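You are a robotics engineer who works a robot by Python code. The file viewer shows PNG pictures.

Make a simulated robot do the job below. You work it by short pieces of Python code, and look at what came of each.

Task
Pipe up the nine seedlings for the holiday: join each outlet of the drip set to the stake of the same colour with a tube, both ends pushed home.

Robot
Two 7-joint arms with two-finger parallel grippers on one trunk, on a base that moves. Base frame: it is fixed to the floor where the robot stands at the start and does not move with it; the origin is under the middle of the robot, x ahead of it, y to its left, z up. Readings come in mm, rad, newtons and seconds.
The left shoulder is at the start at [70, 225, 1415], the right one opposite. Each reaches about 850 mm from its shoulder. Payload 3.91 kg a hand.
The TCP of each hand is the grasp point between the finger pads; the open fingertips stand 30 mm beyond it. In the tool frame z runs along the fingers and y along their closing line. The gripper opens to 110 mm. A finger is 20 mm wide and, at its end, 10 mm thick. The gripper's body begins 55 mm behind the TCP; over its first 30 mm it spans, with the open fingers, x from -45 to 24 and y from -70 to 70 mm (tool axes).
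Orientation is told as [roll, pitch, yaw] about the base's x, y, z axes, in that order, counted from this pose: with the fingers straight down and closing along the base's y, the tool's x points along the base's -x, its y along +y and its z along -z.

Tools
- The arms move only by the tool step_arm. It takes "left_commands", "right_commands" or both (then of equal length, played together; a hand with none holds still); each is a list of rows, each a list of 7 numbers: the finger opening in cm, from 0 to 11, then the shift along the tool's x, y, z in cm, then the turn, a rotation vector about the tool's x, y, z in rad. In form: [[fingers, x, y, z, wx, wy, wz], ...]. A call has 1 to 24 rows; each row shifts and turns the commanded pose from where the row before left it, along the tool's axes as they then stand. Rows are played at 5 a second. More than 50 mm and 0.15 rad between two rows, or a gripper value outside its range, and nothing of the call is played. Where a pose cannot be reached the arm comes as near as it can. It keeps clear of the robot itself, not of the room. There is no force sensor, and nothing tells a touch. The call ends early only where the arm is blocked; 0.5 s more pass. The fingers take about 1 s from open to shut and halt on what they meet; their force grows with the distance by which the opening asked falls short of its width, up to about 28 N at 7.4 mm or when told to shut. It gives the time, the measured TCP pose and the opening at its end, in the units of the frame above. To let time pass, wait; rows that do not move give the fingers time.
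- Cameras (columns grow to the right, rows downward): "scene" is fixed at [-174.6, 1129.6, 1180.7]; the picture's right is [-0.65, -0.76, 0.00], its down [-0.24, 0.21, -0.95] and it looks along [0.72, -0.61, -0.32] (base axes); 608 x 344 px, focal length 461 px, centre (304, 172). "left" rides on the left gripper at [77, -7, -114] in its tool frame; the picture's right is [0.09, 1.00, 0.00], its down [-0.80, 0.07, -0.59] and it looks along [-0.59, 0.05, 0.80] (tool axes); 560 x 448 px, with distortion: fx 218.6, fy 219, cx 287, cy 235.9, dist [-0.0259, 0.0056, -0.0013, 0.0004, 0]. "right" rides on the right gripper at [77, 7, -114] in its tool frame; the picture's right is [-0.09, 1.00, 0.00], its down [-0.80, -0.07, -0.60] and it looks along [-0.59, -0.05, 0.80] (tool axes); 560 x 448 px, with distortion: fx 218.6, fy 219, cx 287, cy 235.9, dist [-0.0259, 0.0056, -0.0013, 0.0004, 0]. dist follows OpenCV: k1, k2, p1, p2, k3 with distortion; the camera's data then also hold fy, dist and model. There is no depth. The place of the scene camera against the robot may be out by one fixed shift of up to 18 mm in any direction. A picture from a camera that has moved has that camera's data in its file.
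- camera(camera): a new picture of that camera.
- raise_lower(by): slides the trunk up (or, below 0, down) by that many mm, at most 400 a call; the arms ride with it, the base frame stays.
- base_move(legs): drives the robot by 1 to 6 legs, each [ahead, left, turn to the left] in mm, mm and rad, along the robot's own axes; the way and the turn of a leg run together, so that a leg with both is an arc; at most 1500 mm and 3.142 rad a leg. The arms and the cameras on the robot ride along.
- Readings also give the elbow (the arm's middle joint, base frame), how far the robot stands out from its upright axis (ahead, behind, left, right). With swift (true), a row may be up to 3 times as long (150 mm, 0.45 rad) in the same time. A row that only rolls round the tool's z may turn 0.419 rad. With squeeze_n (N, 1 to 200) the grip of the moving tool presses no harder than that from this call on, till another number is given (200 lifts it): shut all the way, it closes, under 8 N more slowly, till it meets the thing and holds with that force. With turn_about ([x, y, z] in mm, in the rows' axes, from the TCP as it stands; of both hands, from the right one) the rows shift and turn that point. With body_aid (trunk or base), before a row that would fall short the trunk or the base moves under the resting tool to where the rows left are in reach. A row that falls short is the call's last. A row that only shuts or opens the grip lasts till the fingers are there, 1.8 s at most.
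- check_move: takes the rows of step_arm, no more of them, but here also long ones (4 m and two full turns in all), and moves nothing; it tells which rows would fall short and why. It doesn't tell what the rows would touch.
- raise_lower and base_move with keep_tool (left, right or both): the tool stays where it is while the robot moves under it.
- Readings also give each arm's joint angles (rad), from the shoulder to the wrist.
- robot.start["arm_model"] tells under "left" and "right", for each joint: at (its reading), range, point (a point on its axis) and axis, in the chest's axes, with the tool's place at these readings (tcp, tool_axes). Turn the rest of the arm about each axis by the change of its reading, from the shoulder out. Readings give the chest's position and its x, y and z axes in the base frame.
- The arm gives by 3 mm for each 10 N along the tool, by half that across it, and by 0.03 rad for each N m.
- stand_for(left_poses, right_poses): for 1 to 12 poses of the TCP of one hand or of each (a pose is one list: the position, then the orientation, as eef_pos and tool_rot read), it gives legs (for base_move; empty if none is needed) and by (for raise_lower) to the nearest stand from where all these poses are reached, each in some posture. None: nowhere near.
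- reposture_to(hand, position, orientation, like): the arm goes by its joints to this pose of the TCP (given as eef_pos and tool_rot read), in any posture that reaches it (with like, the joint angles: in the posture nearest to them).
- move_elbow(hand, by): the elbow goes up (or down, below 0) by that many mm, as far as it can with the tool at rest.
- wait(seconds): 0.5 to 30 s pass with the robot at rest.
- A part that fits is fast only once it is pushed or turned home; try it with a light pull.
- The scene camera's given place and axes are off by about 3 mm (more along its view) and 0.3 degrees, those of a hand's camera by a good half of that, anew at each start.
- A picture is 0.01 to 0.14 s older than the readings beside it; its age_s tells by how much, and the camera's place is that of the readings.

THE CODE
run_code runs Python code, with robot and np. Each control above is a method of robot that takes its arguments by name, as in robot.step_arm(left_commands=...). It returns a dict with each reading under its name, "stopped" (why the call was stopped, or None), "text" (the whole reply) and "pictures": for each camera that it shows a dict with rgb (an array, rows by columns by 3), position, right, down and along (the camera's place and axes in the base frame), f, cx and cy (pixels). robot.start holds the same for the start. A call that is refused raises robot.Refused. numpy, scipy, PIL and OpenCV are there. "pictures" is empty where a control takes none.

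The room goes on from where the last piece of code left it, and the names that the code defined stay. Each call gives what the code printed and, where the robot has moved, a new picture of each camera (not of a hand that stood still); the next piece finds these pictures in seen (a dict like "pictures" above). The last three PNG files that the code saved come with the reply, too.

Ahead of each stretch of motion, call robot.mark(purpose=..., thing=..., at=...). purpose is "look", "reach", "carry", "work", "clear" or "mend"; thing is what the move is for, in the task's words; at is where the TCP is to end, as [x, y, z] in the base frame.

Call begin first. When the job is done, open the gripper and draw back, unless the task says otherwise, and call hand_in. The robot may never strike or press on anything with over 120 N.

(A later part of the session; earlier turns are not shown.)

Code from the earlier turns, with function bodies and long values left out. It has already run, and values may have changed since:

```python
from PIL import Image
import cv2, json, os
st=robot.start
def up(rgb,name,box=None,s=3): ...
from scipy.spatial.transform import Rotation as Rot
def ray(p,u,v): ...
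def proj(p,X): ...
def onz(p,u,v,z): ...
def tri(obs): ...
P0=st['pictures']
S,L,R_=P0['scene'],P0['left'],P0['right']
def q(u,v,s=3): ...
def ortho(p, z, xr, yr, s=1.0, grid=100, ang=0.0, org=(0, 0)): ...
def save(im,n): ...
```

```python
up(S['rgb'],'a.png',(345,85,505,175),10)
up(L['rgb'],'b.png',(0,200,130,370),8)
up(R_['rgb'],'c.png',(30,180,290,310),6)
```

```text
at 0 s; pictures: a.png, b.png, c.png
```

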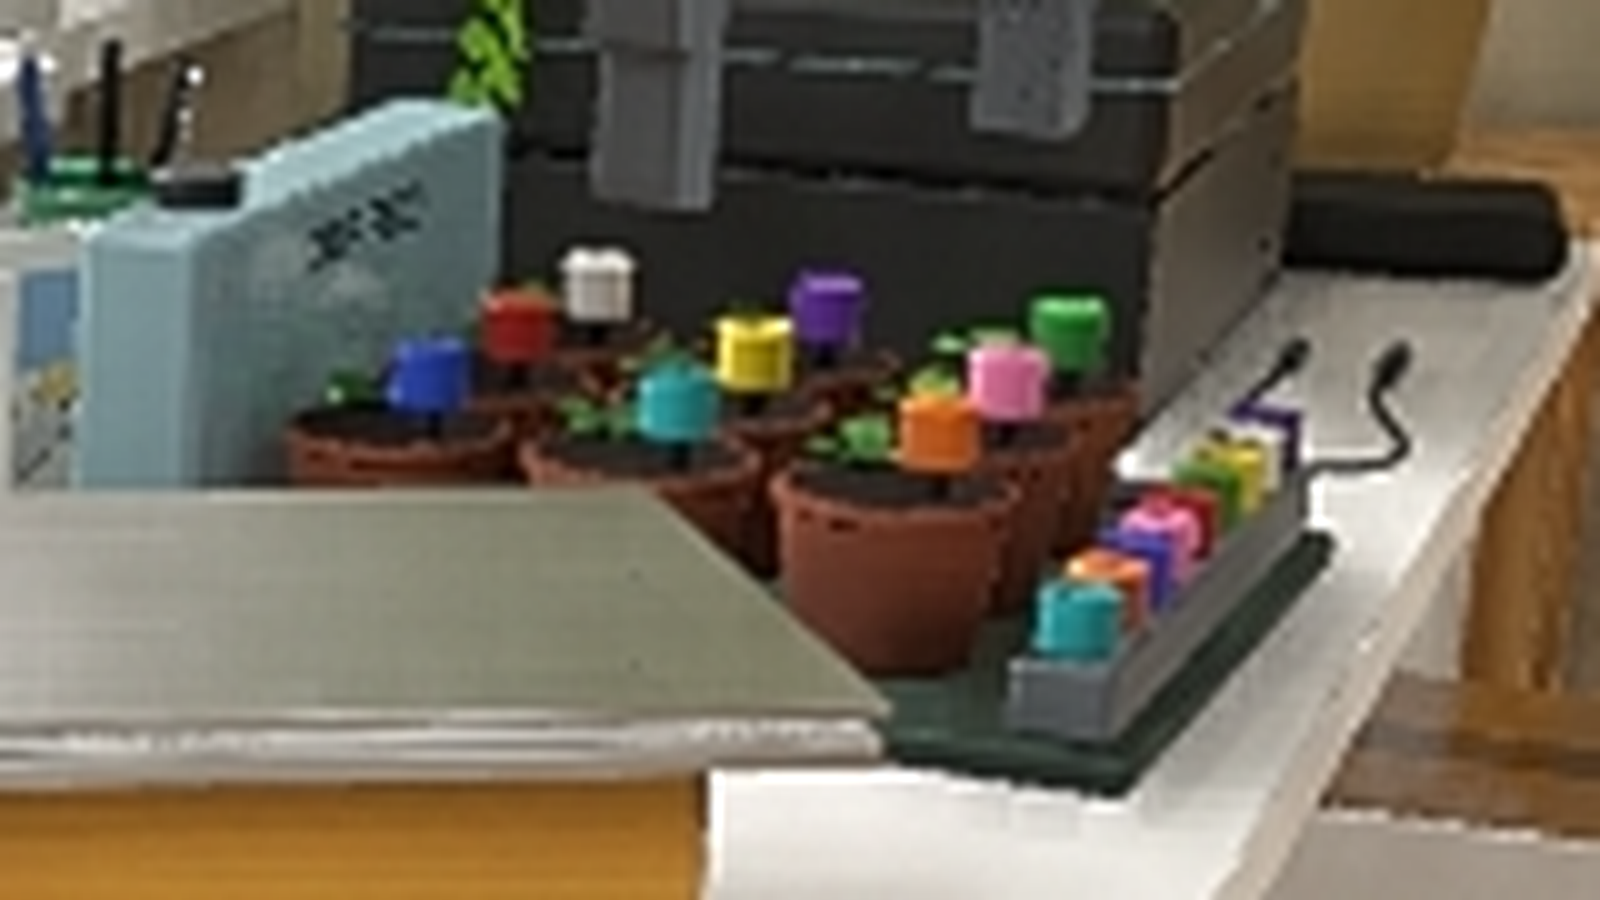

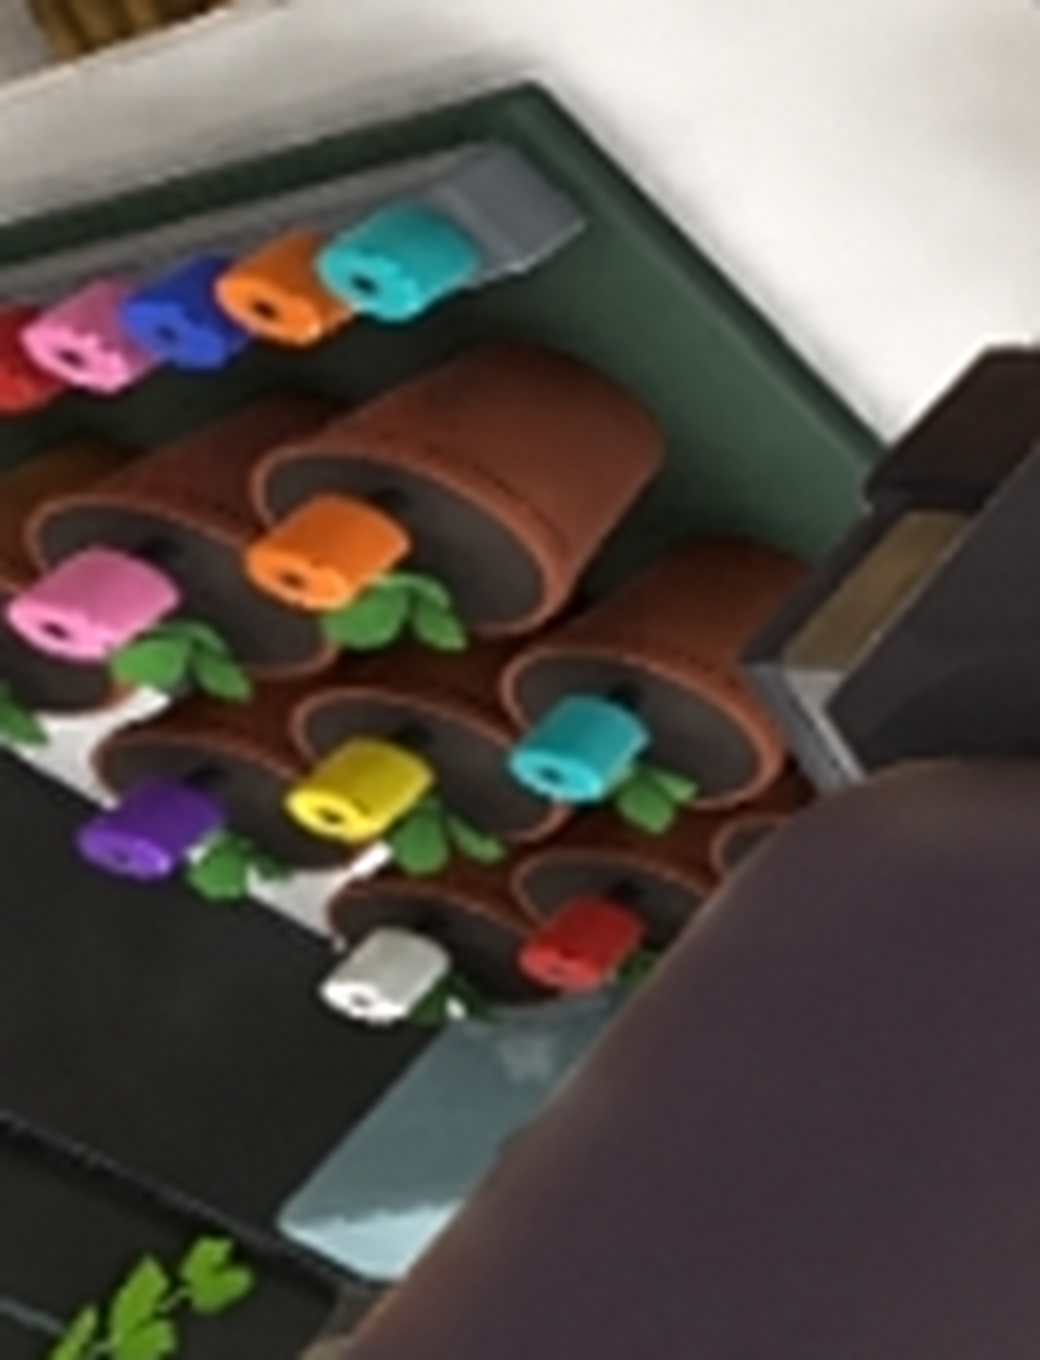

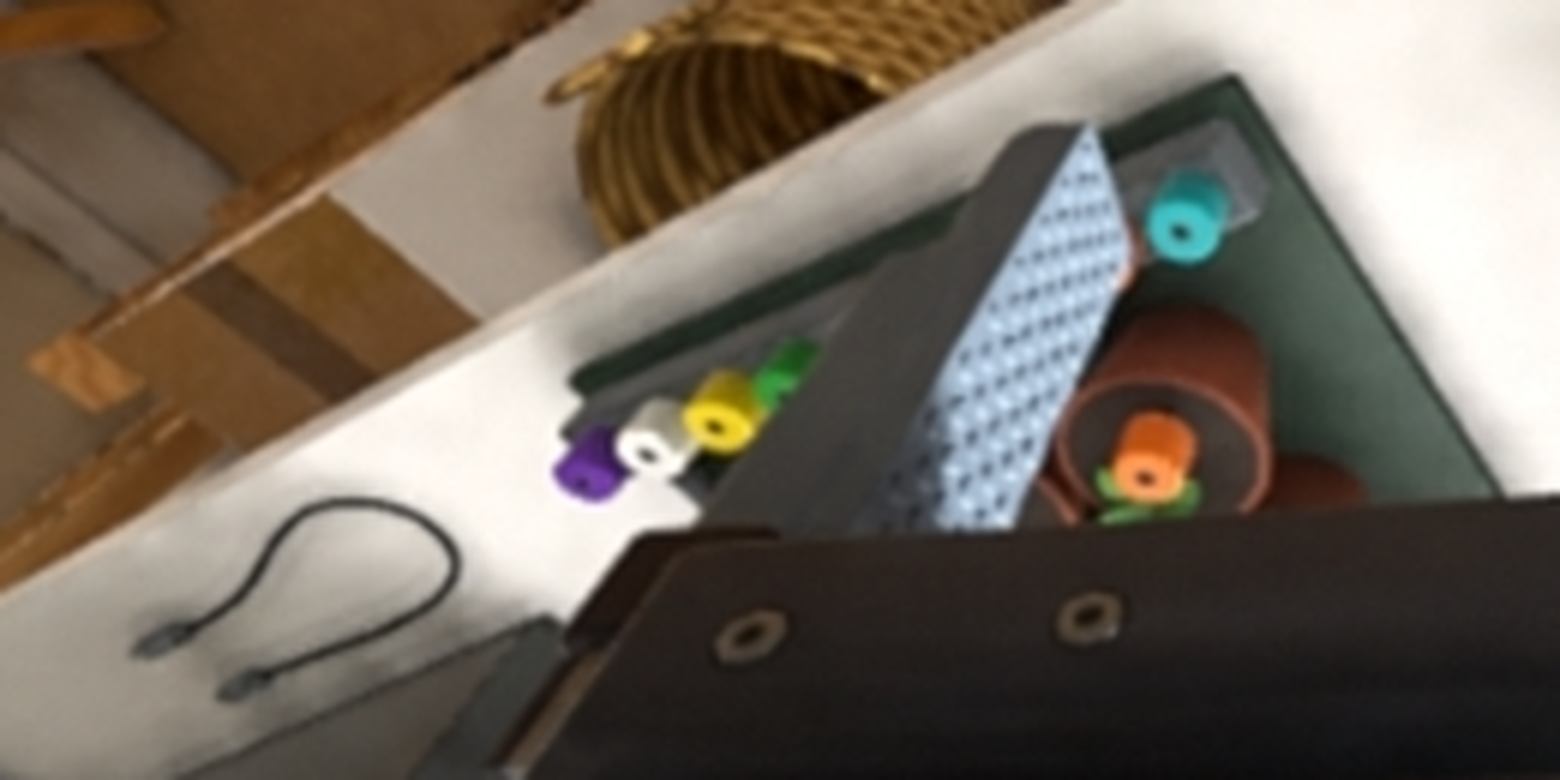

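```python
ANG=0.380
RD=Rot.from_euler('z',ANG).as_matrix()
def toD(X): return np.asarray(X,float)@RD
def toW(X): return np.asarray(X,float)@RD.T
def cq(u,v,x0,y0,s): return (x0+(u+.5)/s-.5,y0+(v+.5)/s-.5)
sS=lambda u,v:(S,*cq(u,v,345,85,10)); sL=lambda u,v:(L,*cq(u,v,0,200,8)); sR=lambda u,v:(R_,*cq(u,v,30,180,6))
for n,o in {'o_teal':[sL(364,286),sR(1181,232)],'s_or':[sL(295,579),sR(1146,477)],'tray corner':[sL(532,85),sR(1233,76)],
 'o_tealS':[sL(364,286),sR(1181,232),sS(1079,590)],'s_orS':[sL(295,579),sR(1146,477),sS(940,398)],
 'o_purple':[sR(584,484),sS(1265,410)]}.items():
    X,e=tri(o); print(n,toD(X),e)
for n,(u,v) in dict(teal=(364,286),orange=(264,309),blue=(168,333),pink=(72,356)).items(): print('o',n,toD(onz(*sL(u,v),795)))
for n,(u,v) in dict(teal=(1181,232),yellow=(716,427),white=(648,455),purple=(584,484)).items(): print('o',n,toD(onz(*sR(u,v),795)))
for n,(u,v) in dict(orange=(295,579),pink=(58,629),teal=(551,773),yellow=(331,816),purple=(122,855),red=(560,968),white=(361,1000)).items(): print('s',n,toD(onz(*sL(u,v),845)))
print('printer corner',toD(onz(*sR(548,616),738)))
print('tube I',toD(onz(*sR(165,640),745)),toD(onz(*sR(248,683),745)),toD(onz(*sR(440,530),741)))
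print('tank',toD(tri([sL(280,1220),sS(497,113)])[0]))
print('books',toD(tri([(R_,*q(1150,455)),(L,*q(470,612))])[0]),toD(tri([(R_,*q(1500,735)),(S,*q(912,478))])[0]))
for z in (830,): print([toD(onz(R_,*q(u,v),z)) for u,v in [(1150,455),(1500,735),(900,750)]])
print('base outline',[toD(onz(R_,*q(u,v),200)) for u,v in [(622,0),(660,62),(780,122),(900,105),(1000,10)]])
print('trestle',toD(onz(R_,*q(408,378),0)),toD(onz(S,*q(1605,900),0)),toD(tri([(R_,*q(408,378)),(S,*q(1605,900))])[0]))
print('trestle2',toD(onz(R_,*q(170,550),0)),toD(onz(S,*q(1622,715),0)))
print('side table corner',[toD(onz(S,*q(1635,415),z)) for z in (720,750,780)],[toD(onz(R_,*q(38,575),z)) for z in (720,750,780)],[toD(onz(R_,*q(120,30),z)) for z in (600,720,750,780)])
print('basket',toD(onz(S,*q(1453,963),0)),toD(onz(R_,*q(597,402),0)))
print('chair?',toD(onz(L,*q(1315,150),0)),toD(onz(L,*q(1315,150),450)),toD(onz(L,*q(1620,40),450)))
print('monitor',[toD(onz(S,*q(u,v),738)) for u,v in [(665,705),(848,595),(478,803),(637,778),(383,815)]])
```

```text
o_teal [ 497.6 -327.5  795.9] [1.4, 1.4]
s_or [ 554.4 -372.   838.6] [1.4, 1.4]
tray corner [ 475.8 -305.4  737.5] [2.2, 2.2]
o_tealS [ 495.4 -319.4  806.6] [5.3, 2.4, 4.3]
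s_orS [ 550.2 -360.4  851.2] [6.6, 3.3, 6.4]
o_purple [ 482.3 -581.8  815.3] [2.2, 2.2]
o teal [ 496.4 -327.8  795. ]
o orange [ 494.3 -361.9  795. ]
o blue [ 492.8 -396.   795. ]
o pink [ 491.  -430.5  795. ]
o teal [ 499.5 -328.5  795. ]
o yellow [ 490.2 -537.5  795. ]
o white [ 488.4 -572.6  795. ]
o purple [ 487.6 -608.   795. ]
s orange [ 549.5 -358.2  845. ]
s pink [ 545.6 -441.2  845. ]
s teal [ 632. -361.  845.]
s yellow [ 629.2 -445.   845. ]
s purple [ 625.7 -528.   845. ]
s red [ 711.3 -446.2  845. ]
s white [ 707.6 -529.9  845. ]
printer corner [ 562. -775.  738.]
tube I [ 484. -957.  745.] [ 523.5 -951.4  745. ] [ 497.5 -765.6  741. ]
tank [ 760.3 -568.1  896.6]
books [495.4 -26.3 822.9] [773.5 137.9 841.9]
[array([494.7, -28.2, 830. ]), array([784.5, 145.3, 830. ]), array([ 612.7, -220.9,  830. ])]
base outline [array([  63. , -250.6,  200. ]), array([ 119., -244.,  200.]), array([ 220. , -154.2,  200. ]), array([267.7, -28.7, 200. ]), array([247.1,  95.4, 200. ])]
trestle [ 186.  -866.1    0. ] [ 177.3 -907.1    0. ] [ 185.3 -844.3   35.5]
trestle2 [  183.  -1523.4     0. ] [  178.7 -1584.2     0. ]
side table corner [array([ 245.7, -931.3,  720. ]), array([ 246.4, -798.1,  750. ]), array([ 247.1, -664.9,  780. ])] [array([ 249.7, -767.1,  720. ]), array([ 256.2, -723.4,  750. ]), array([ 262.8, -679.7,  780. ])] [array([  48.2, -481.3,  600. ]), array([ 111.4, -403.9,  720. ]), array([ 127.2, -384.6,  750. ]), array([ 143. , -365.2,  780. ])]
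basket [ 353.6 -645.7    0. ] [ 357.5 -613.5    0. ]
chair? [476.6 867.8   0. ] [441.6 627.3 450. ] [439.2 850.3 450. ]
monitor [array([833.2, 405.5, 738. ]), array([825. , 161.5, 738. ]), array([851.7, 569.6, 738. ]), array([784.1, 498.4, 738. ]), array([892.6, 607.5, 738. ])]
at 0 s; pictures: none, as the robot has not moved
```

```python
R0=np.diag([-1.,1,-1])
def rotm(rpy): return Rot.from_euler('xyz',rpy).as_matrix()@R0
def rpy(R): return Rot.from_matrix(R@R0).as_euler('xyz')
def pose(r,h): return np.array(r[h+'_eef_pos'],float),rotm(r[h+'_tool_rot'])
def crop(p,box,s,polys=(),pts=()):
    im=np.array(Image.fromarray(p['rgb']).crop(box).resize(((box[2]-box[0])*s,(box[3]-box[1])*s),Image.BICUBIC))
    f=lambda X:((proj(p,X)-np.array(box[:2])+.5)*s-.5)
    for pl in polys:
        cv2.polylines(im,[np.round(f(np.array(pl))*4).astype(np.int32)],False,(0,255,0),1,cv2.LINE_AA,2)
    for X in pts:
        u,v=f(np.array(X)); cv2.drawMarker(im,(int(round(u)),int(round(v))),(255,0,0),cv2.MARKER_CROSS,9,1)
    return im
def boxl(p,R,xr,yr,zr):
    o=[]
    for z in zr: o.append([p+R@np.array([x,y,z]) for x,y in [(xr[0],yr[0]),(xr[1],yr[0]),(xr[1],yr[1]),(xr[0],yr[1]),(xr[0],yr[0])]])
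    return o
pl=[]
for h in('left','right'):
    p,R=pose(st,h); pl+=boxl(p,R,(-45,24),(-70,70),(-55,-85))+boxl(p,R,(-10,10),(55,65),(30,0))+boxl(p,R,(-10,10),(-55,-65),(30,0))
save(crop(S,(390,0,540,120),9,pl,[L['position'],R_['position']]),'a.png')
save(crop(S,(100,250,360,344),7),'b.png')
save(np.hstack([ortho(L,745,(270,340),(640,730),8,10),ortho(S,745,(270,340),(640,730),8,10)]),'c.png')
print([toD(onz(*sR(u,v),738)) for u,v in [(548,616),(180,778)]])
```

```text
[array([ 562., -775.,  738.]), array([  560.5, -1084.1,   738. ])]
at 0 s; pictures: a.png, b.png, c.png
```

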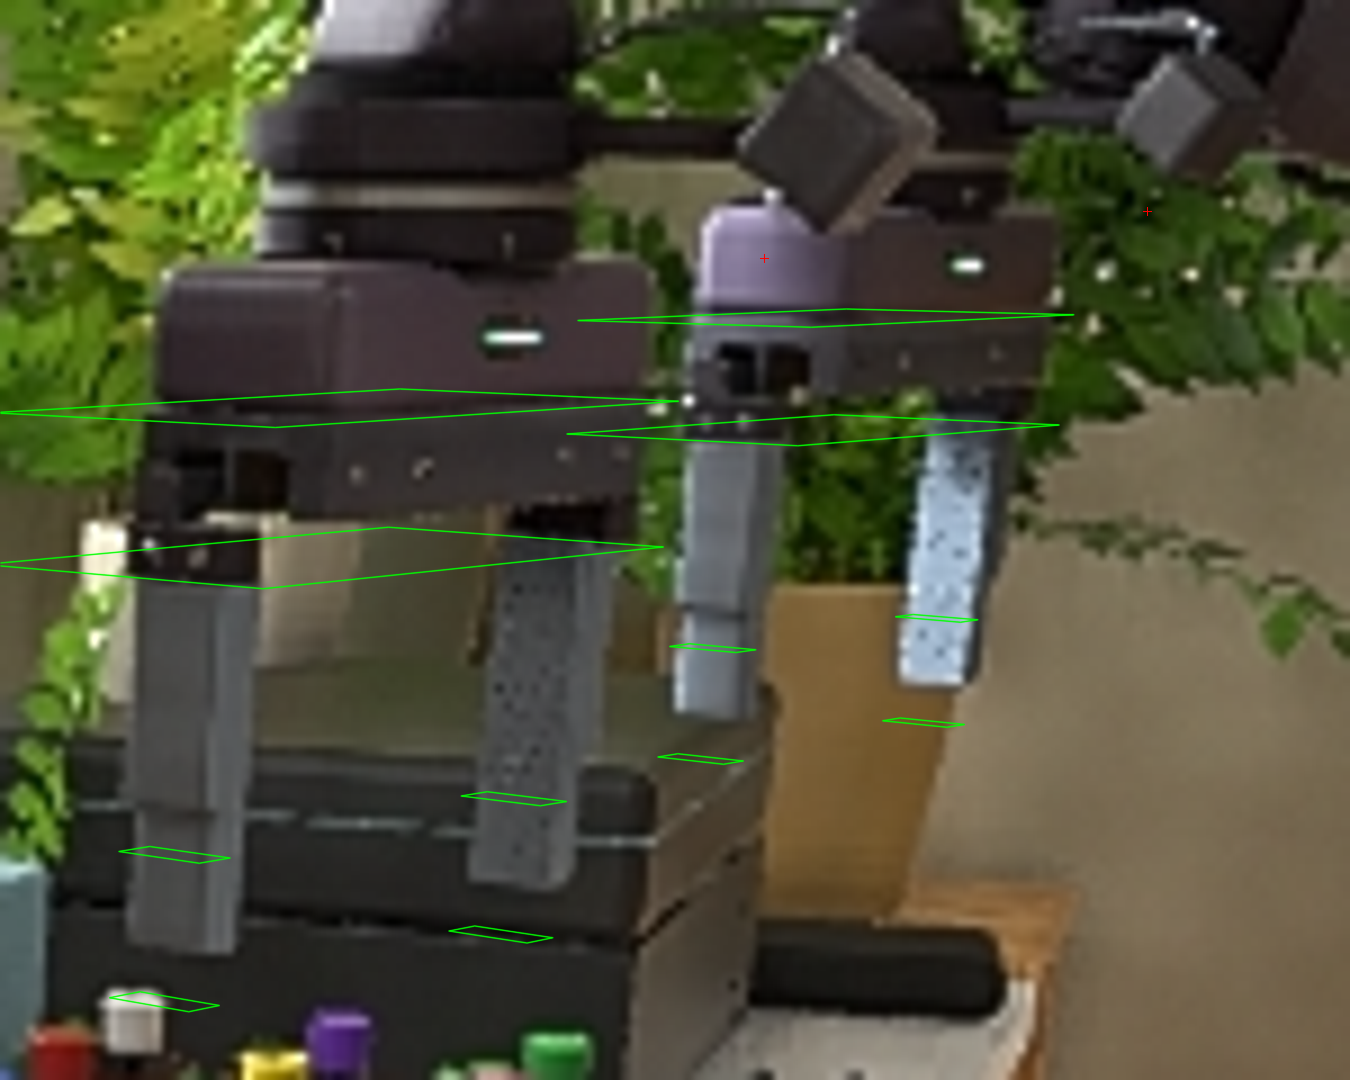

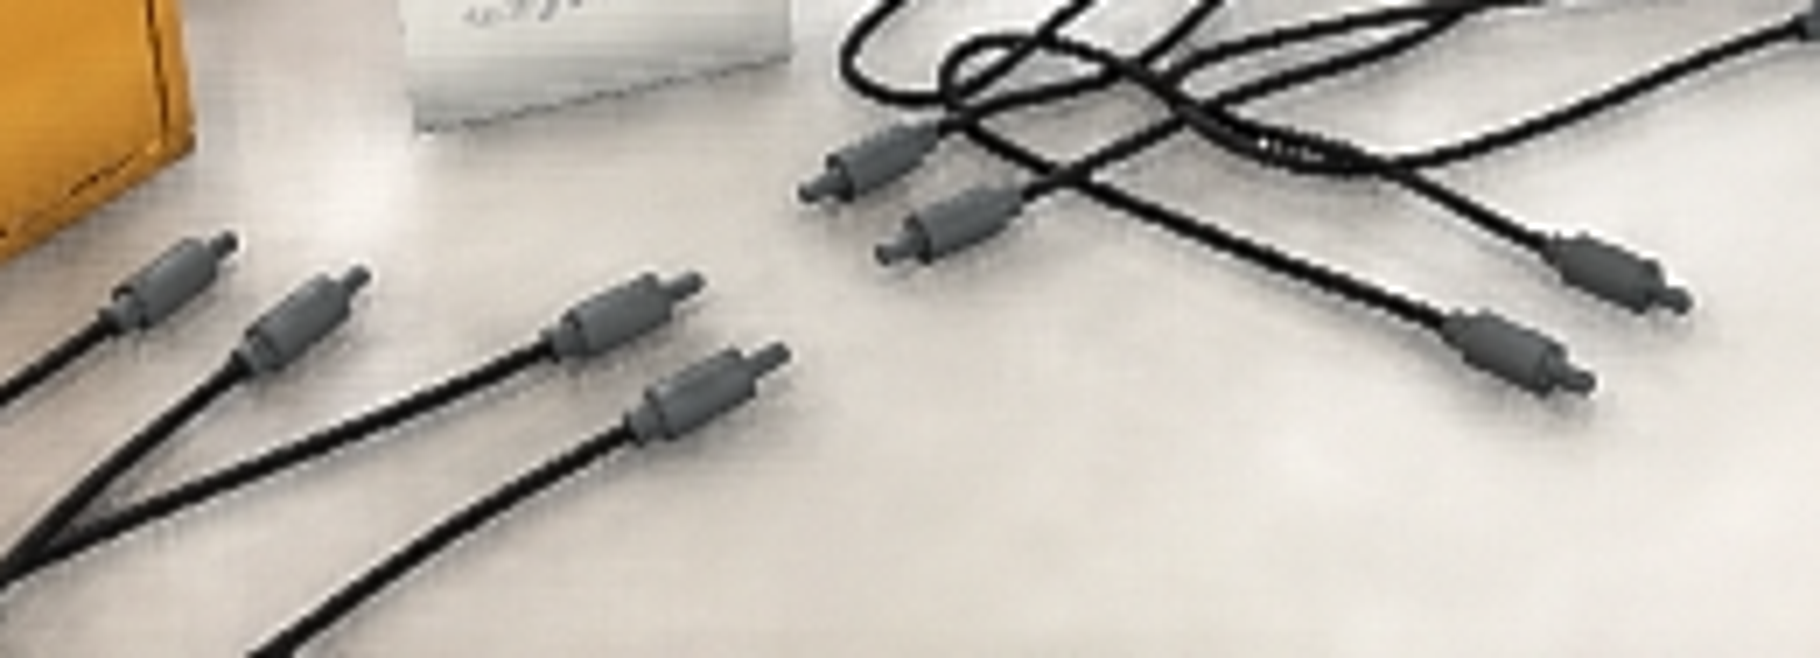

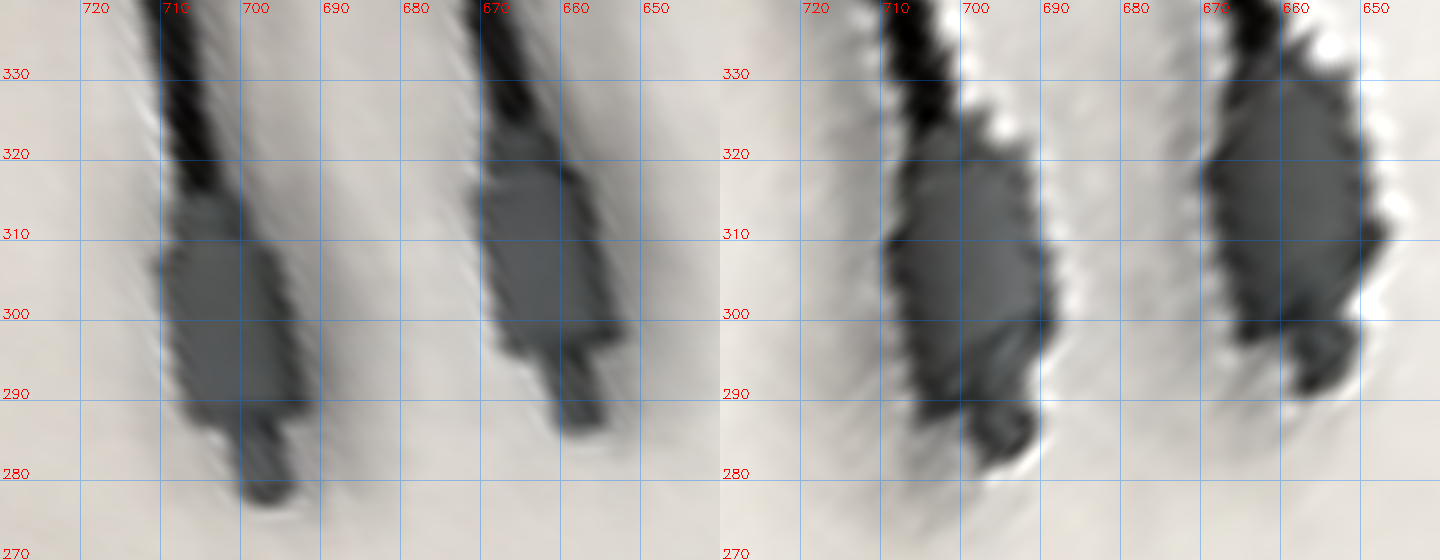

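```python
from scipy.optimize import least_squares
AM=st['arm_model']
def fk(h,qj):
    m=AM[h]; R=np.eye(3); t=np.zeros(3); pts=[]
    for i in range(7):
        a=np.array(m['axis'][i]);a=a/np.linalg.norm(a); p=np.array(m['point'][i]); pts.append(R@p+t)
        Ri=Rot.from_rotvec(a*(qj[i]-m['at'][i])).as_matrix()
        t=R@(p-Ri@p)+t; R=R@Ri
    return R@np.array(m['tcp'])+t, R@np.array(m['tool_axes']).T, np.array(pts)
def Rz(a): return Rot.from_euler('z',a).as_matrix()
def chest(bu,bv,hd,z): return np.array([bu,bv,z]),Rz(hd)   # desk frame; hd relative to the desk normal
def ik(h,p,R,ch,q0=None,w=1e-3):
    c,Rc=ch; pc=Rc.T@(p-c); Rl=Rc.T@R; rg=np.array(AM[h]['range'])
    if q0 is None: q0=np.array(AM[h]['at'])
    q0=np.clip(q0,rg[:,0]+.021,rg[:,1]-.021)
    def f(x):
        a,b,_=fk(h,x); return np.r_[(a-pc)/100,Rot.from_matrix(b@Rl.T).as_rotvec(),w*(x-q0)]
    s=least_squares(f,q0,bounds=(rg[:,0]+.02,rg[:,1]-.02),max_nfev=60)
    e=np.linalg.norm(s.fun[:6]); pts=fk(h,s.x)[2]@Rc.T+c
    return s.x,e,pts
def margin(h,x): rg=np.array(AM[h]['range']); return np.minimum(x-rg[:,0],rg[:,1]-x)
def nrm(v): v=np.asarray(v,float); return v/np.linalg.norm(v)
def hd(a): return np.array([np.cos(a),np.sin(a),0.])
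UP=np.array([0,0,1.]); d2r=np.pi/180
def graspR(a,n,al):
    # a: nozzle direction, n: side of the plug on which the hand is, al: angle between fingers and nozzle; camera on the tube side
    a=nrm(a); n=nrm(n-(n@a)*a); z=a*np.cos(al)-n*np.sin(al); x=-a*np.sin(al)-n*np.cos(al)
    return np.stack([x,np.cross(z,x),z],1)
print(graspR([1,0,0],UP,np.pi/2))
def best(h,p,R,ch,n=12,seed=0):
    rg=np.array(AM[h]['range']); rs=np.random.RandomState(seed); out=[]
    for i in range(n):
        q0=None if i==0 else rg[:,0]+(rg[:,1]-rg[:,0])*(.15+.7*rs.rand(7))
        x,e,pts=ik(h,p,R,ch,q0)
        if e<.01: out.append((margin(h,x).min(),x,pts[3]))
    out.sort(key=lambda t:-t[0]); return out
def show(tag,h,p,R,ch,k=2):
    o=best(h,p,R,ch); print(tag,len(o),*['| %.2f q=%s el=%s'%(m,np.array2string(x,precision=2),np.round(e)) for m,x,e in o[:k]])
def tcp_at(c,R,d=25): return np.asarray(c,float)-R[:,2]*d
ch=chest(70,-360,-.38,1215)
R=graspR(hd(-85*d2r),UP,75*d2r); show('pickI','right',tcp_at([484,-955,745],R),R,ch)
R=graspR(-UP,hd(np.pi),75*d2r); show('o purple','right',tcp_at([488,-608,808],R),R,ch)
R=graspR(-UP,hd(np.pi/2),50*d2r); show('s purple','left',tcp_at([626,-528,856],R),R,ch); show('s white','left',tcp_at([708,-528,856],R),R,ch)
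ch=chest(50,-130,-.2,1215)
R=graspR(-UP,hd(np.pi),75*d2r); show('o teal','right',tcp_at([496,-328,808],R),R,ch)
R=graspR(-UP,hd(np.pi/2),50*d2r); show('s blue','left',tcp_at([714,-363,856],R),R,ch)
for n,(u,v,a) in dict(A=(638,168,0),B=(765,165,-36),C=(525,360,-122),D=(538,540,163),E=(680,557,68),F=(700,320,-102),G=(690,640,-110),H=(790,660,-87)).items():
    R=graspR(hd(a*d2r),UP,50*d2r); show(n,'left',tcp_at([u,v,745],R),R,chest(100,v-300,-.2,1215))
```

```text
[[-1. -0.  0.]
 [-0.  1.  0.]
 [-0.  0. -1.]]
pickI 12 | 0.59 q=[ 0.52  0.19 -0.    1.03  0.42 -1.41  0.6 ] el=[ 180. -709.  970.] | 0.58 q=[ 0.51  0.22 -0.    1.05  0.24 -1.43  0.77] el=[ 172. -715.  969.]
o purple 10 | 0.55 q=[ 0.53  0.8  -1.71  1.83  0.91 -0.38 -2.39] el=[  75. -824. 1021.] | 0.46 q=[ 0.21  0.78 -1.3   1.85  0.73 -0.28 -2.54] el=[  23. -798.  994.]
s purple 8 | 0.87 q=[ 1.14  0.78 -1.49  1.5  -0.57  0.19 -2.13] el=[ 479.  -72. 1123.] | 0.84 q=[ 1.1   0.78 -1.43  1.5  -0.61  0.17 -2.16] el=[ 476.  -71. 1115.]
s white 11 | 0.88 q=[ 1.3   0.62 -1.68  1.13 -0.52  0.44 -2.12] el=[ 500. -122. 1145.] | 0.72 q=[ 1.18  0.61 -1.43  1.09 -0.7   0.37 -2.29] el=[ 493. -123. 1120.]
o teal 10 | 0.42 q=[ 0.23  0.75 -1.39  1.85  0.97 -0.38 -2.58] el=[  87. -563.  988.] | 0.41 q=[ 0.2   0.74 -1.35  1.85  0.95 -0.37 -2.59] el=[  81. -561.  986.]
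s blue 11 | 0.30 q=[ 1.33 -0.1  -2.2   0.34 -0.08  0.85 -1.64] el=[ 430.  -27. 1135.] | 0.29 q=[ 1.33 -0.11 -2.15  0.32 -0.15  0.85 -1.72] el=[ 429.  -29. 1134.]
A 9 | 0.67 q=[-0.33  1.14 -0.3   1.84 -0.19 -0.61  1.39] el=[ 239.  342. 1086.] | 0.67 q=[ 0.14  1.35 -0.92  1.84 -0.09 -0.59  1.63] el=[ 289.  351. 1137.]
B 11 | 1.10 q=[ 0.89  1.12 -1.46  1.18 -0.35  0.2   1.21] el=[ 375.  303. 1126.] | 0.94 q=[ 0.62  1.07 -1.    1.16 -0.53  0.13  1.01] el=[ 358.  300. 1095.]
C 6 | 0.34 q=[ 1.19  1.14 -1.89  1.18 -1.13  0.76 -0.36] el=[ 389.  498. 1158.] | 0.02 q=[ 0.78  1.09 -1.22  1.05 -1.45  0.5  -0.56] el=[ 372.  495. 1112.]
D 5 | 0.02 q=[ 1.45  0.47 -2.55  0.97 -1.34  0.74 -1.32] el=[ 497.  514. 1168.] | 0.02 q=[ 1.4   0.5  -2.41  0.91 -1.45  0.65 -1.39] el=[ 493.  521. 1156.]
E 10 | 0.45 q=[ 0.34  0.62 -0.49  1.4  -0.68 -1.56  2.39] el=[340. 606. 987.] | 0.45 q=[ 0.3   0.58 -0.68  1.4   0.68 -1.56  1.24] el=[330. 594. 975.]
F 10 | 0.31 q=[ 1.18  0.65 -2.25  0.35 -0.58  1.35  0.29] el=[ 463.  346. 1110.] | 0.31 q=[ 1.19  0.66 -2.26  0.37 -0.56  1.34  0.31] el=[ 462.  348. 1113.]
G 10 | 0.23 q=[ 0.84  0.44  0.96  0.27 -0.5  -1.74 -2.  ] el=[ 439.  644. 1050.] | 0.20 q=[ 1.15  0.58 -2.37  0.24 -0.52  1.48  0.24] el=[ 465.  648. 1097.]
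H 0
at 0 s; pictures: none, as the robot has not moved
```

```python
LOG=[]   # (tag, reading, {cam:picture})
cur=st
def D(r,h):
    p,R=pose(r,h); return toD(p),RD.T@R
def picD(p):
    o=dict(p)
    for k in('position','right','down','along'): o[k]=toD(p[k])
    return o
def base(r=None):
    r=r or cur; x,y,t=r['robot x, y, heading']; b=toD([x,y,0]); return b[0],b[1],t-ANG
def snap(tag='',cams=('left','right')):
    global cur
    o={}
    for c in cams:
        r=robot.camera(camera=c); p=picD(r['pictures'][c])
        rr=r if 'left_eef_pos' in r else cur
        p['cam']=c
        if c!='scene': p['tp'],p['tR']=D(rr,c); p['w']=rr[c+'_gripper_width']
        o[c]=p
    LOG.append((tag,rr,o)); return o
def rep(r=None):
    r=r or cur
    for h in('left','right'):
        p,R=D(r,h); print(h,p,'z',np.array2string(R[:,2],precision=2),'w',r[h+'_gripper_width'],'q',r[h+'_joint angles'],'el',toD(r[h+'_elbow']))
    print('base',np.round(base(r),3).tolist(),'chest z',r['chest position'][2],'stopped',r['stopped'],'t',r['clock'])
def drive(u,v,h=None,**kw):
    global cur
    bu,bv,bh=base(); d=Rz(bh).T@np.array([u-bu,v-bv,0]); t=0 if h is None else h-bh
    if abs(t)>1e-3:
        M=np.array([[np.sin(t),np.cos(t)-1],[1-np.cos(t),np.sin(t)]])/t; d=np.linalg.solve(M,d[:2])
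    cur=robot.base_move(legs=[[float(d[0]),float(d[1]),float(t)]],**kw); return cur
def mark(purpose,thing,atD): robot.mark(purpose=purpose,thing=thing,at=[round(float(x),1) for x in toW(atD)])
mark('reach','tube at the right of the drip set',[484,-950,770])
drive(70,-360)
print(cur['text']); rep()
s1=snap('survey1'); print(LOG[-1][1].keys())
up(s1['left']['rgb'],'a.png',s=3); up(s1['right']['rgb'],'b.png',s=3)
```

```text
clock: 2.9
left_eef_pos: [539.9, 63.7, 1047.4]
left_tool_rot: [-0.001, 0.003, -0.001]
left_gripper_width: 110.2
left_joint angles: [0.44, 1.457, -0.74, 2.039, -1.347, -0.225, 2.077]
left_elbow: [298.6, 209.7, 1376.7]
right_eef_pos: [637.6, -301.1, 1052.3]
right_tool_rot: [0.001, 0.005, -0.001]
right_gripper_width: 109.7
right_joint angles: [0.234, -0.126, -0.578, 1.684, 0.066, -1.948, 0.527]
right_elbow: [349.6, -491.2, 1129.5]
trunk travel left (down, up): [-910.0, 30.0]
robot x, y, heading: [192.3, -317.1, -0.001]
stands out: [496.0, 265.0, 593.0, 285.0]
chest position: [199.5, -312.3, 1415.0]
chest axes: [[1.0, -0.0014, -0.0036], [0.0014, 1.0, -0.0011], [0.0036, 0.0011, 1.0]]
left [ 525.  -141.1 1047.4] z [-0.  0. -1.] w 110.2 q [0.44, 1.457, -0.74, 2.039, -1.347, -0.225, 2.077] el [ 355.1   84.  1376.7]
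right [ 480.4 -516.1 1052.3] z [-0.  0. -1.] w 109.7 q [0.234, -0.126, -0.578, 1.684, 0.066, -1.948, 0.527] el [ 142.5 -585.8 1129.5]
base [60.963, -365.808, -0.381] chest z 1415.0 stopped None t 2.9
dict_keys(['stopped', 'text', 'clock', 'left_eef_pos', 'left_tool_rot', 'left_gripper_width', 'left_joint angles', 'left_elbow', 'right_eef_pos', 'right_tool_rot', 'right_gripper_width', 'right_joint angles', 'right_elbow', 'trunk travel left (down, up)', 'robot x, y, heading', 'stands out', 'chest position', 'chest axes', 'pictures'])
at 3 s; pictures: scene, right, left, a.png, b.png
```

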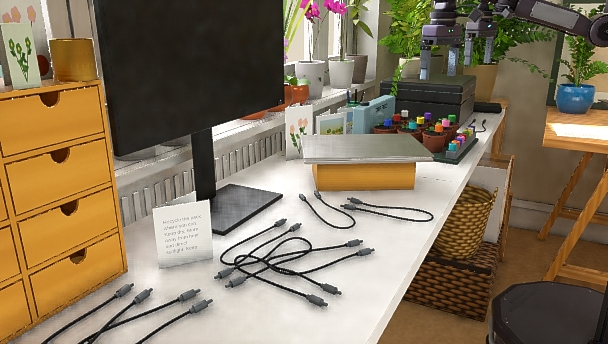

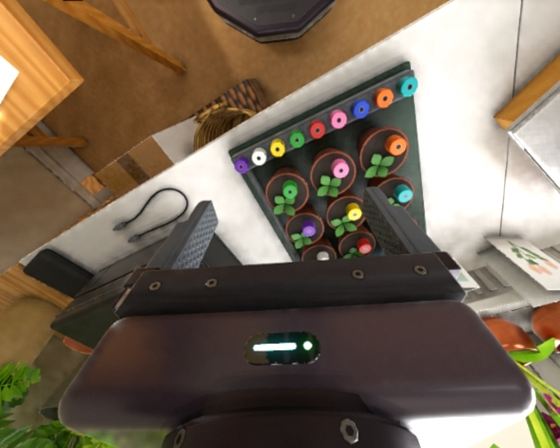

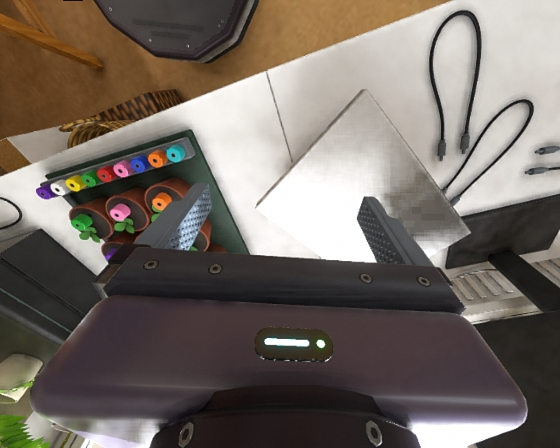

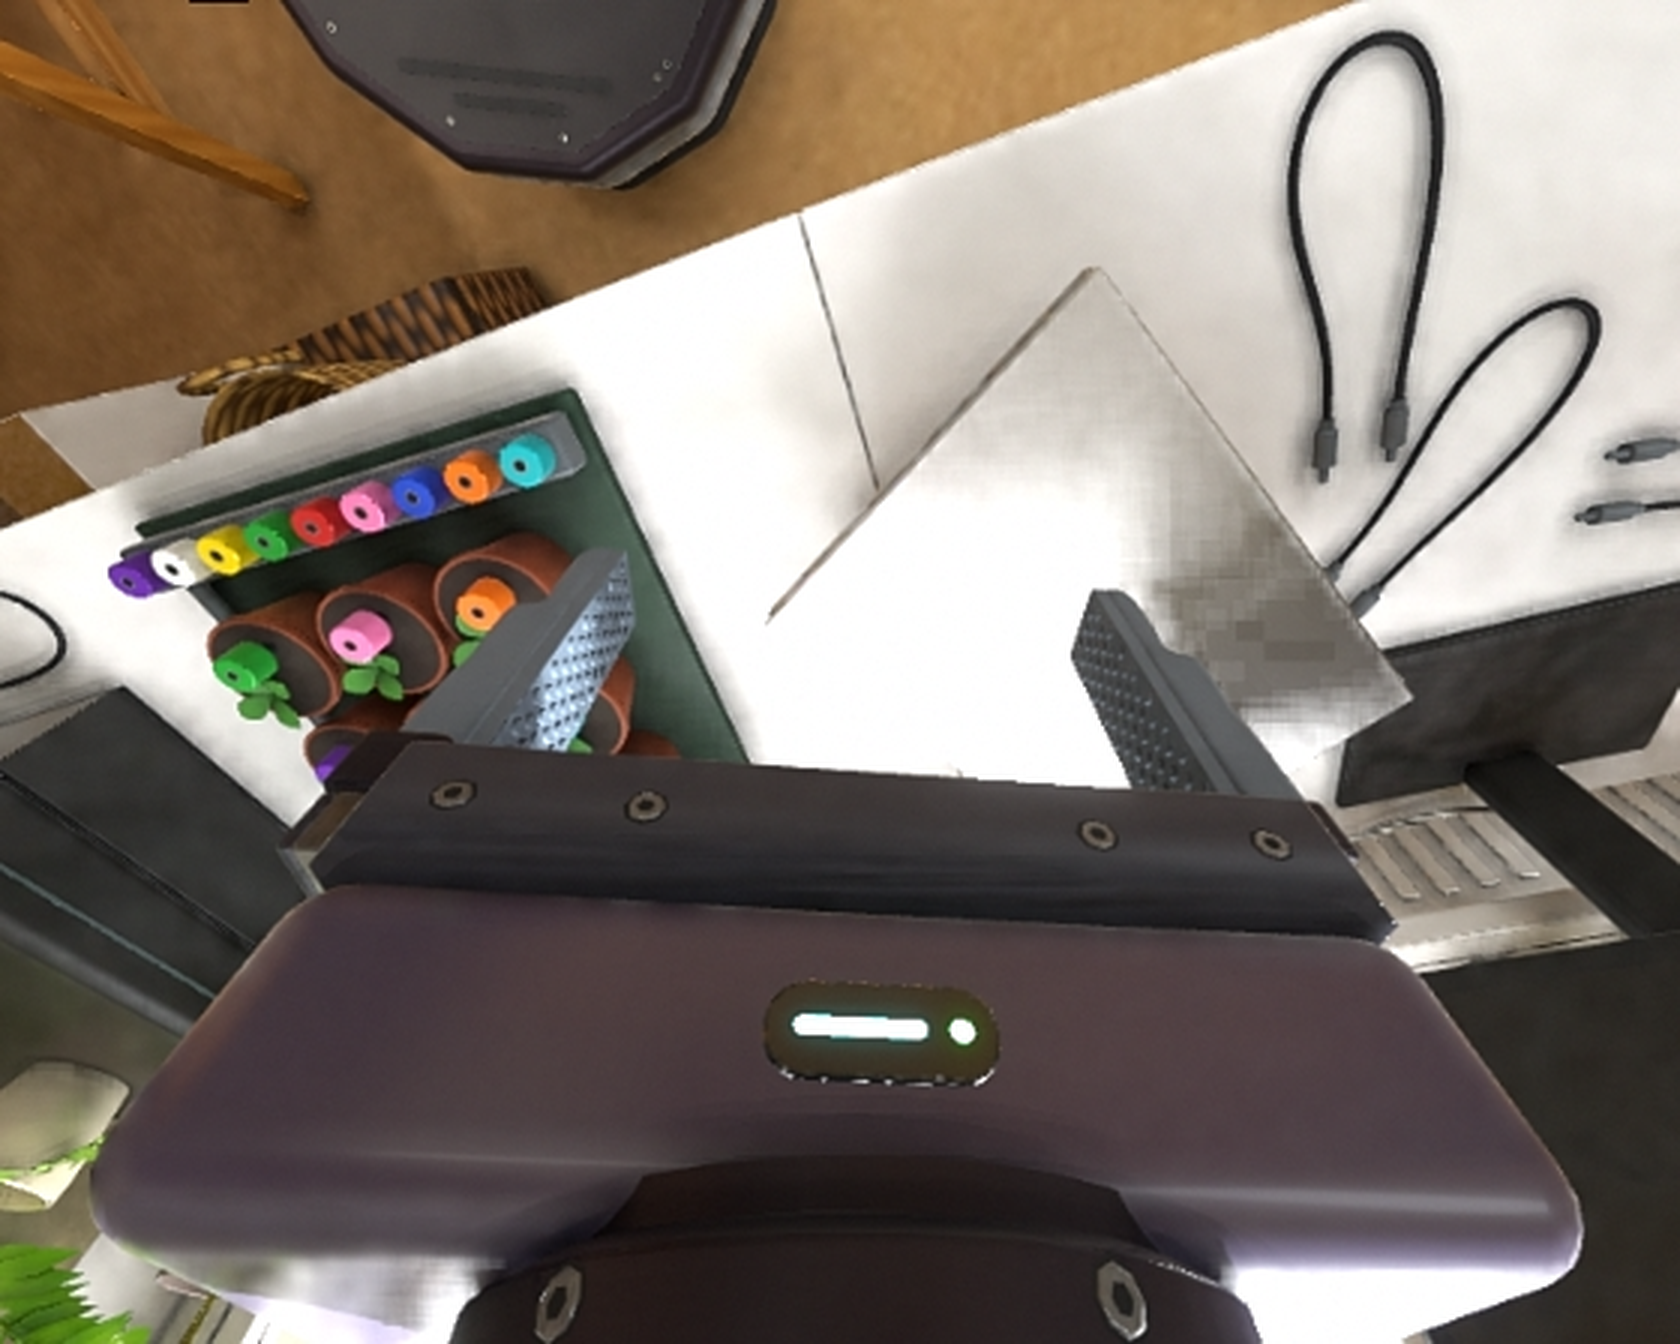

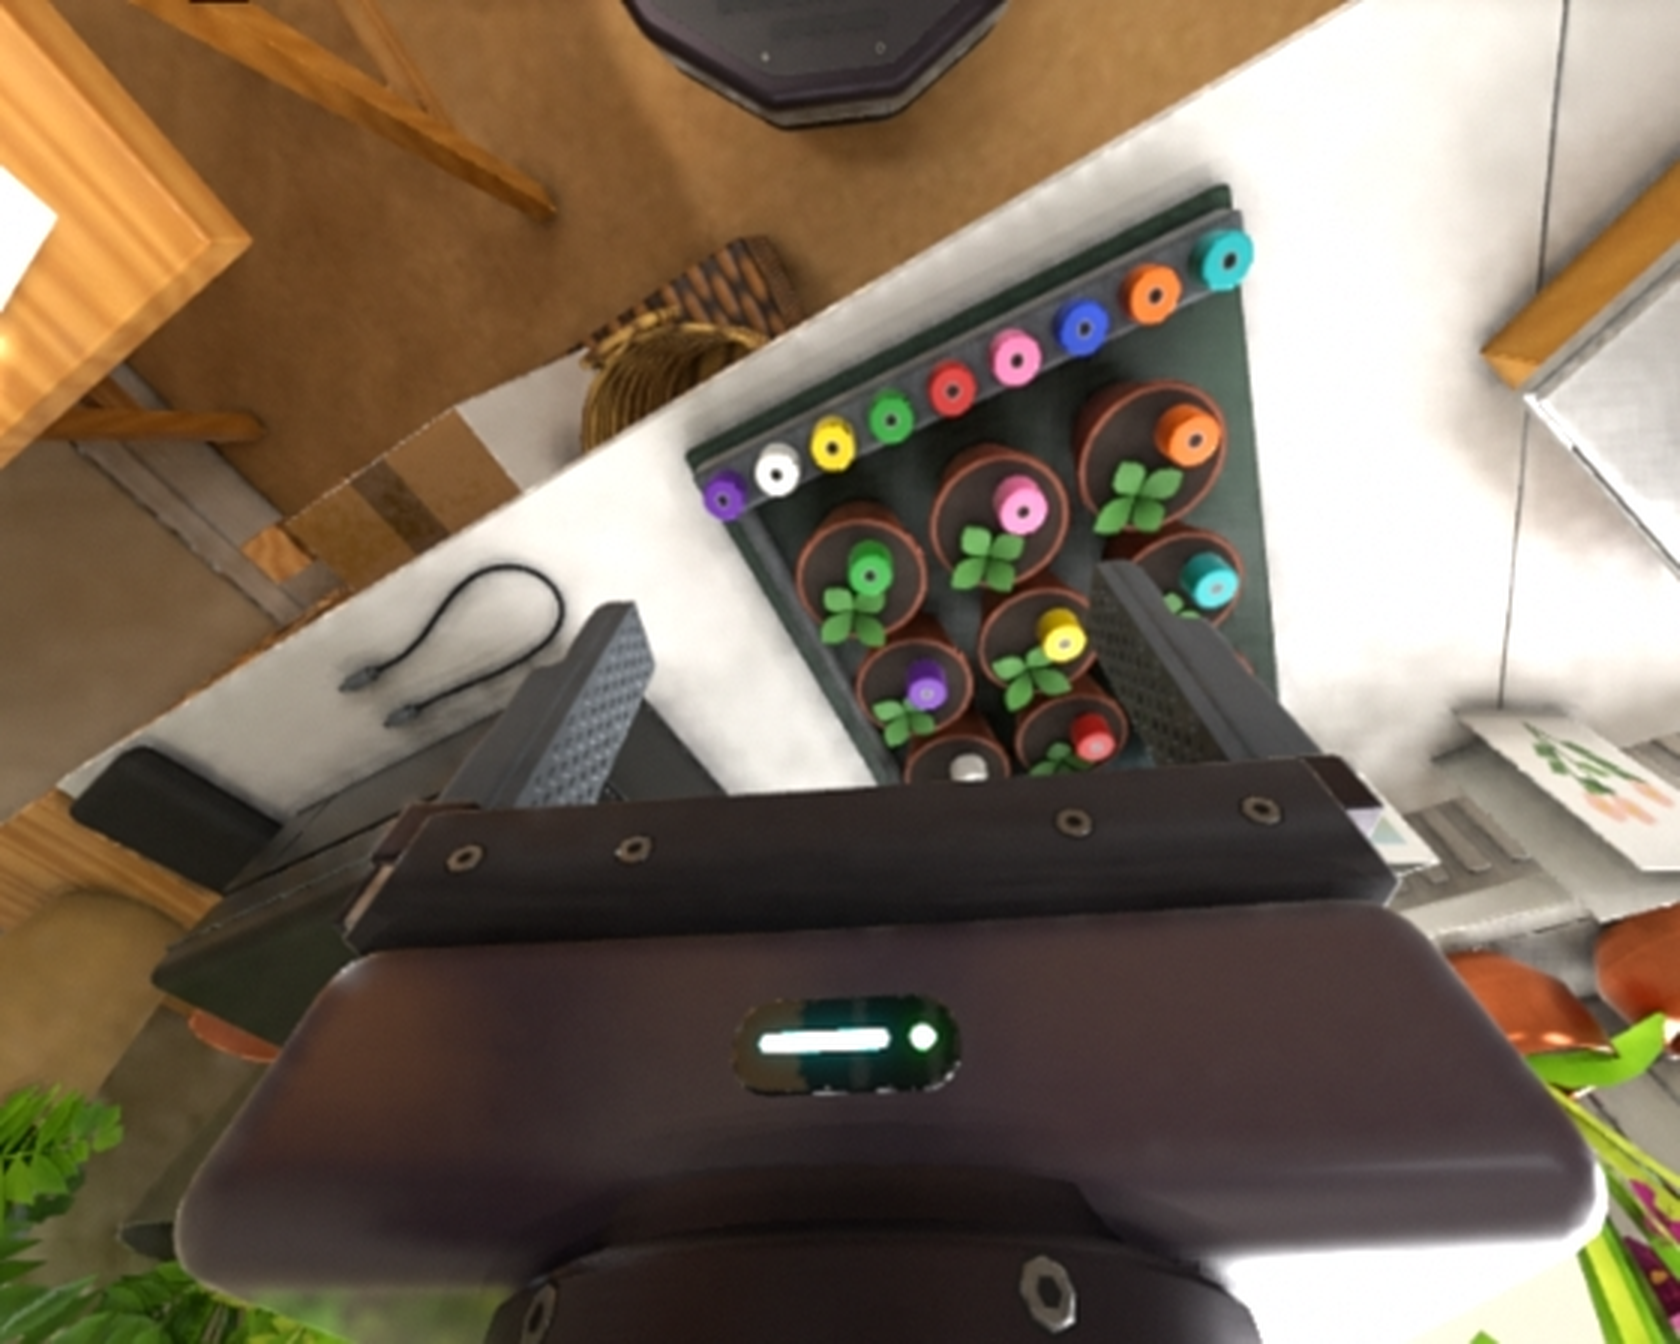

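```python
def camtool(p):
    Rc=np.stack([p['right'],p['down'],p['along']],1); return p['tR'].T@(p['position']-p['tp']),p['tR'].T@Rc
s0={}
for c in('left','right'):
    p=picD(P0[c]); p['cam']=c; p['tp'],p['tR']=D(st,c); s0[c]=p
for s in(s0,s1):
    for c in s:
        t,Rc=camtool(s[c]); print(c,np.round(t,2).tolist(),np.round(Rc.T,4).tolist())
def hole(p,u,v,r=2.6):
    # sub-pixel centre of a dark spot near (u,v)
    g=p['rgb'].astype(float).max(2)
    for it in range(5):
        yy,xx=np.mgrid[int(v)-6:int(v)+8,int(u)-6:int(u)+8]; m=np.clip(r+.5-np.hypot(xx-u,yy-v),0,1)
        gg=g[yy,xx]; ring=(np.abs(np.hypot(xx-u,yy-v)-r-.5)<.8); w=np.clip(np.median(gg[ring])*.9-gg,0,None)*m
        if w.sum()<=0: break
        u,v=(w*xx).sum()/w.sum(),(w*yy).sum()/w.sum()
    return u,v
names='teal orange blue pink red green yellow white purple'.split()
oR=[(1229,261),(1155,296),(1084,329),(1017,360),(952,390),(891,420),(832,448),(776,474),(722,500)]
oL=[(520,466),(465,482),(412,498),(362,513),(311,528),(263,542),(217,555),(172,568),(127,581)]
for n,a,b in zip(names,oR,oL):
    print(n,*tri([(s1['right'],*hole(s1['right'],*q(*a))),(s1['left'],*hole(s1['left'],*q(*b)))]))
for n,a,b in [('orange',(1195,440),(476,610)),('pink',(1023,512),(348,645)),('green',(870,576),(233,675))]:
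    print('s',n,*tri([(s1['right'],*hole(s1['right'],*q(*a))),(s1['left'],*hole(s1['left'],*q(*b)))]))
for n,a,b in [('orange',(1195,440),(295,579)),('pink',(1023,512),(58,629)),('teal',(1217,588),(551,773)),('yellow',(1065,643),(331,816)),('purple',(927,694),(122,855)),('red',(1097,747),(560,968))]:
    print('s0',n,*tri([(s1['right'],*q(*a)),(s0['left'],*cq(*b,0,200,8))]))
print('plugI',tri([(s1['right'],*q(362,679)),(s0['right'],*cq(165,640,30,180,6))]),tri([(s1['right'],*q(405,716)),(s0['right'],*cq(248,683,30,180,6))]))
print('seam',tri([(s1['left'],*q(800,215)),(s0['right'],*q(882,410)),(s0['left'],*q(331,522))]))
print('plugA',tri([(s1['left'],*q(1325,447)),(s0['right'],*q(1381,510)),(s0['left'],*q(807,668))]))
print('table corner',tri([(s1['right'],*q(250,240)),(s0['right'],*q(38,575))]))
print('printer',onz(s1['left'],*q(122,688),738), tri([(s1['right'],*q(155,975)),(s0['right'],*q(0,1105))]))
print('book',tri([(s1['left'],*q(768,620)),(s1['right'],*q(1527,400))]),tri([(s1['left'],*q(1410,697)),(s0['right'],*q(1500,735))]),tri([(s1['left'],*q(1094,268)),(s0['right'],*q(1150,455))]))
```

```text
left [76.65, -7.52, -115.27] [[0.0874, 0.9962, 0.0005], [-0.8002, 0.0704, -0.5956], [-0.5934, 0.0518, 0.8032]]
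right [78.63, 7.38, -113.66] [[-0.0892, 0.996, 0.0003], [-0.7987, -0.0713, -0.5974], [-0.5951, -0.0536, 0.8019]]
left [78.74, -6.09, -115.66] [[0.0892, 0.996, 0.0012], [-0.8001, 0.0723, -0.5954], [-0.5932, 0.0521, 0.8034]]
right [79.28, 6.44, -115.2] [[-0.0891, 0.996, 0.002], [-0.7995, -0.0704, -0.5966], [-0.594, -0.0547, 0.8027]]
teal [ 497.2 -330.7  794.2] [1.1, 1.1]
orange [ 495.7 -365.7  794.4] [1.0, 1.0]
blue [ 494.2 -400.6  794.6] [0.9, 0.9]
pink [ 492.6 -435.5  794.5] [0.9, 0.9]
red [ 491.2 -470.4  794.7] [0.8, 0.8]
green [ 489.6 -505.3  794.9] [0.8, 0.8]
yellow [ 488.  -540.1  795.1] [0.7, 0.7]
white [ 486.6 -574.9  795. ] [0.6, 0.6]
purple [ 485.  -609.9  795.1] [0.6, 0.6]
s orange [ 554.4 -375.2  838.2] [0.8, 0.8]
s pink [ 550.8 -461.1  838.3] [0.7, 0.7]
s green [ 546.9 -546.8  838.7] [0.6, 0.6]
s0 orange [ 554.9 -374.8  836.6] [0.9, 0.9]
s0 pink [ 551.2 -461.1  836.3] [1.1, 1.1]
s0 teal [ 640.3 -378.6  836.5] [1.4, 1.4]
s0 yellow [ 636.8 -464.4  836.6] [1.0, 1.0]
s0 purple [ 633.7 -550.9  836.2] [1.1, 1.1]
s0 red [ 722.8 -468.3  835.9] [1.6, 1.6]
plugI (array([ 484.6, -964.7,  741.2]), [0.6, 0.6]) (array([ 527.3, -970.5,  735.3]), [0.2, 0.2])
seam (array([ 434.7, -146.9,  733.1]), [1.1, 1.1, 0.2])
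plugA (array([637.3, 127.2, 740.2]), [0.5, 1.9, 1.7])
table corner (array([ 242.7, -813.6,  688.1]), [0.0, 0.0])
printer [ 559.2 -777.7  738. ] (array([  562.1, -1128.9,   912.5]), [2.6, 2.6])
book (array([ 611.4, -223.2,  828.3]), [1.5, 1.5]) (array([749.3, 124.2, 857.1]), [0.2, 0.2]) (array([489.1, -31.2, 843. ]), [0.3, 0.3])
at 3 s; pictures: none, as the robot has not moved
```

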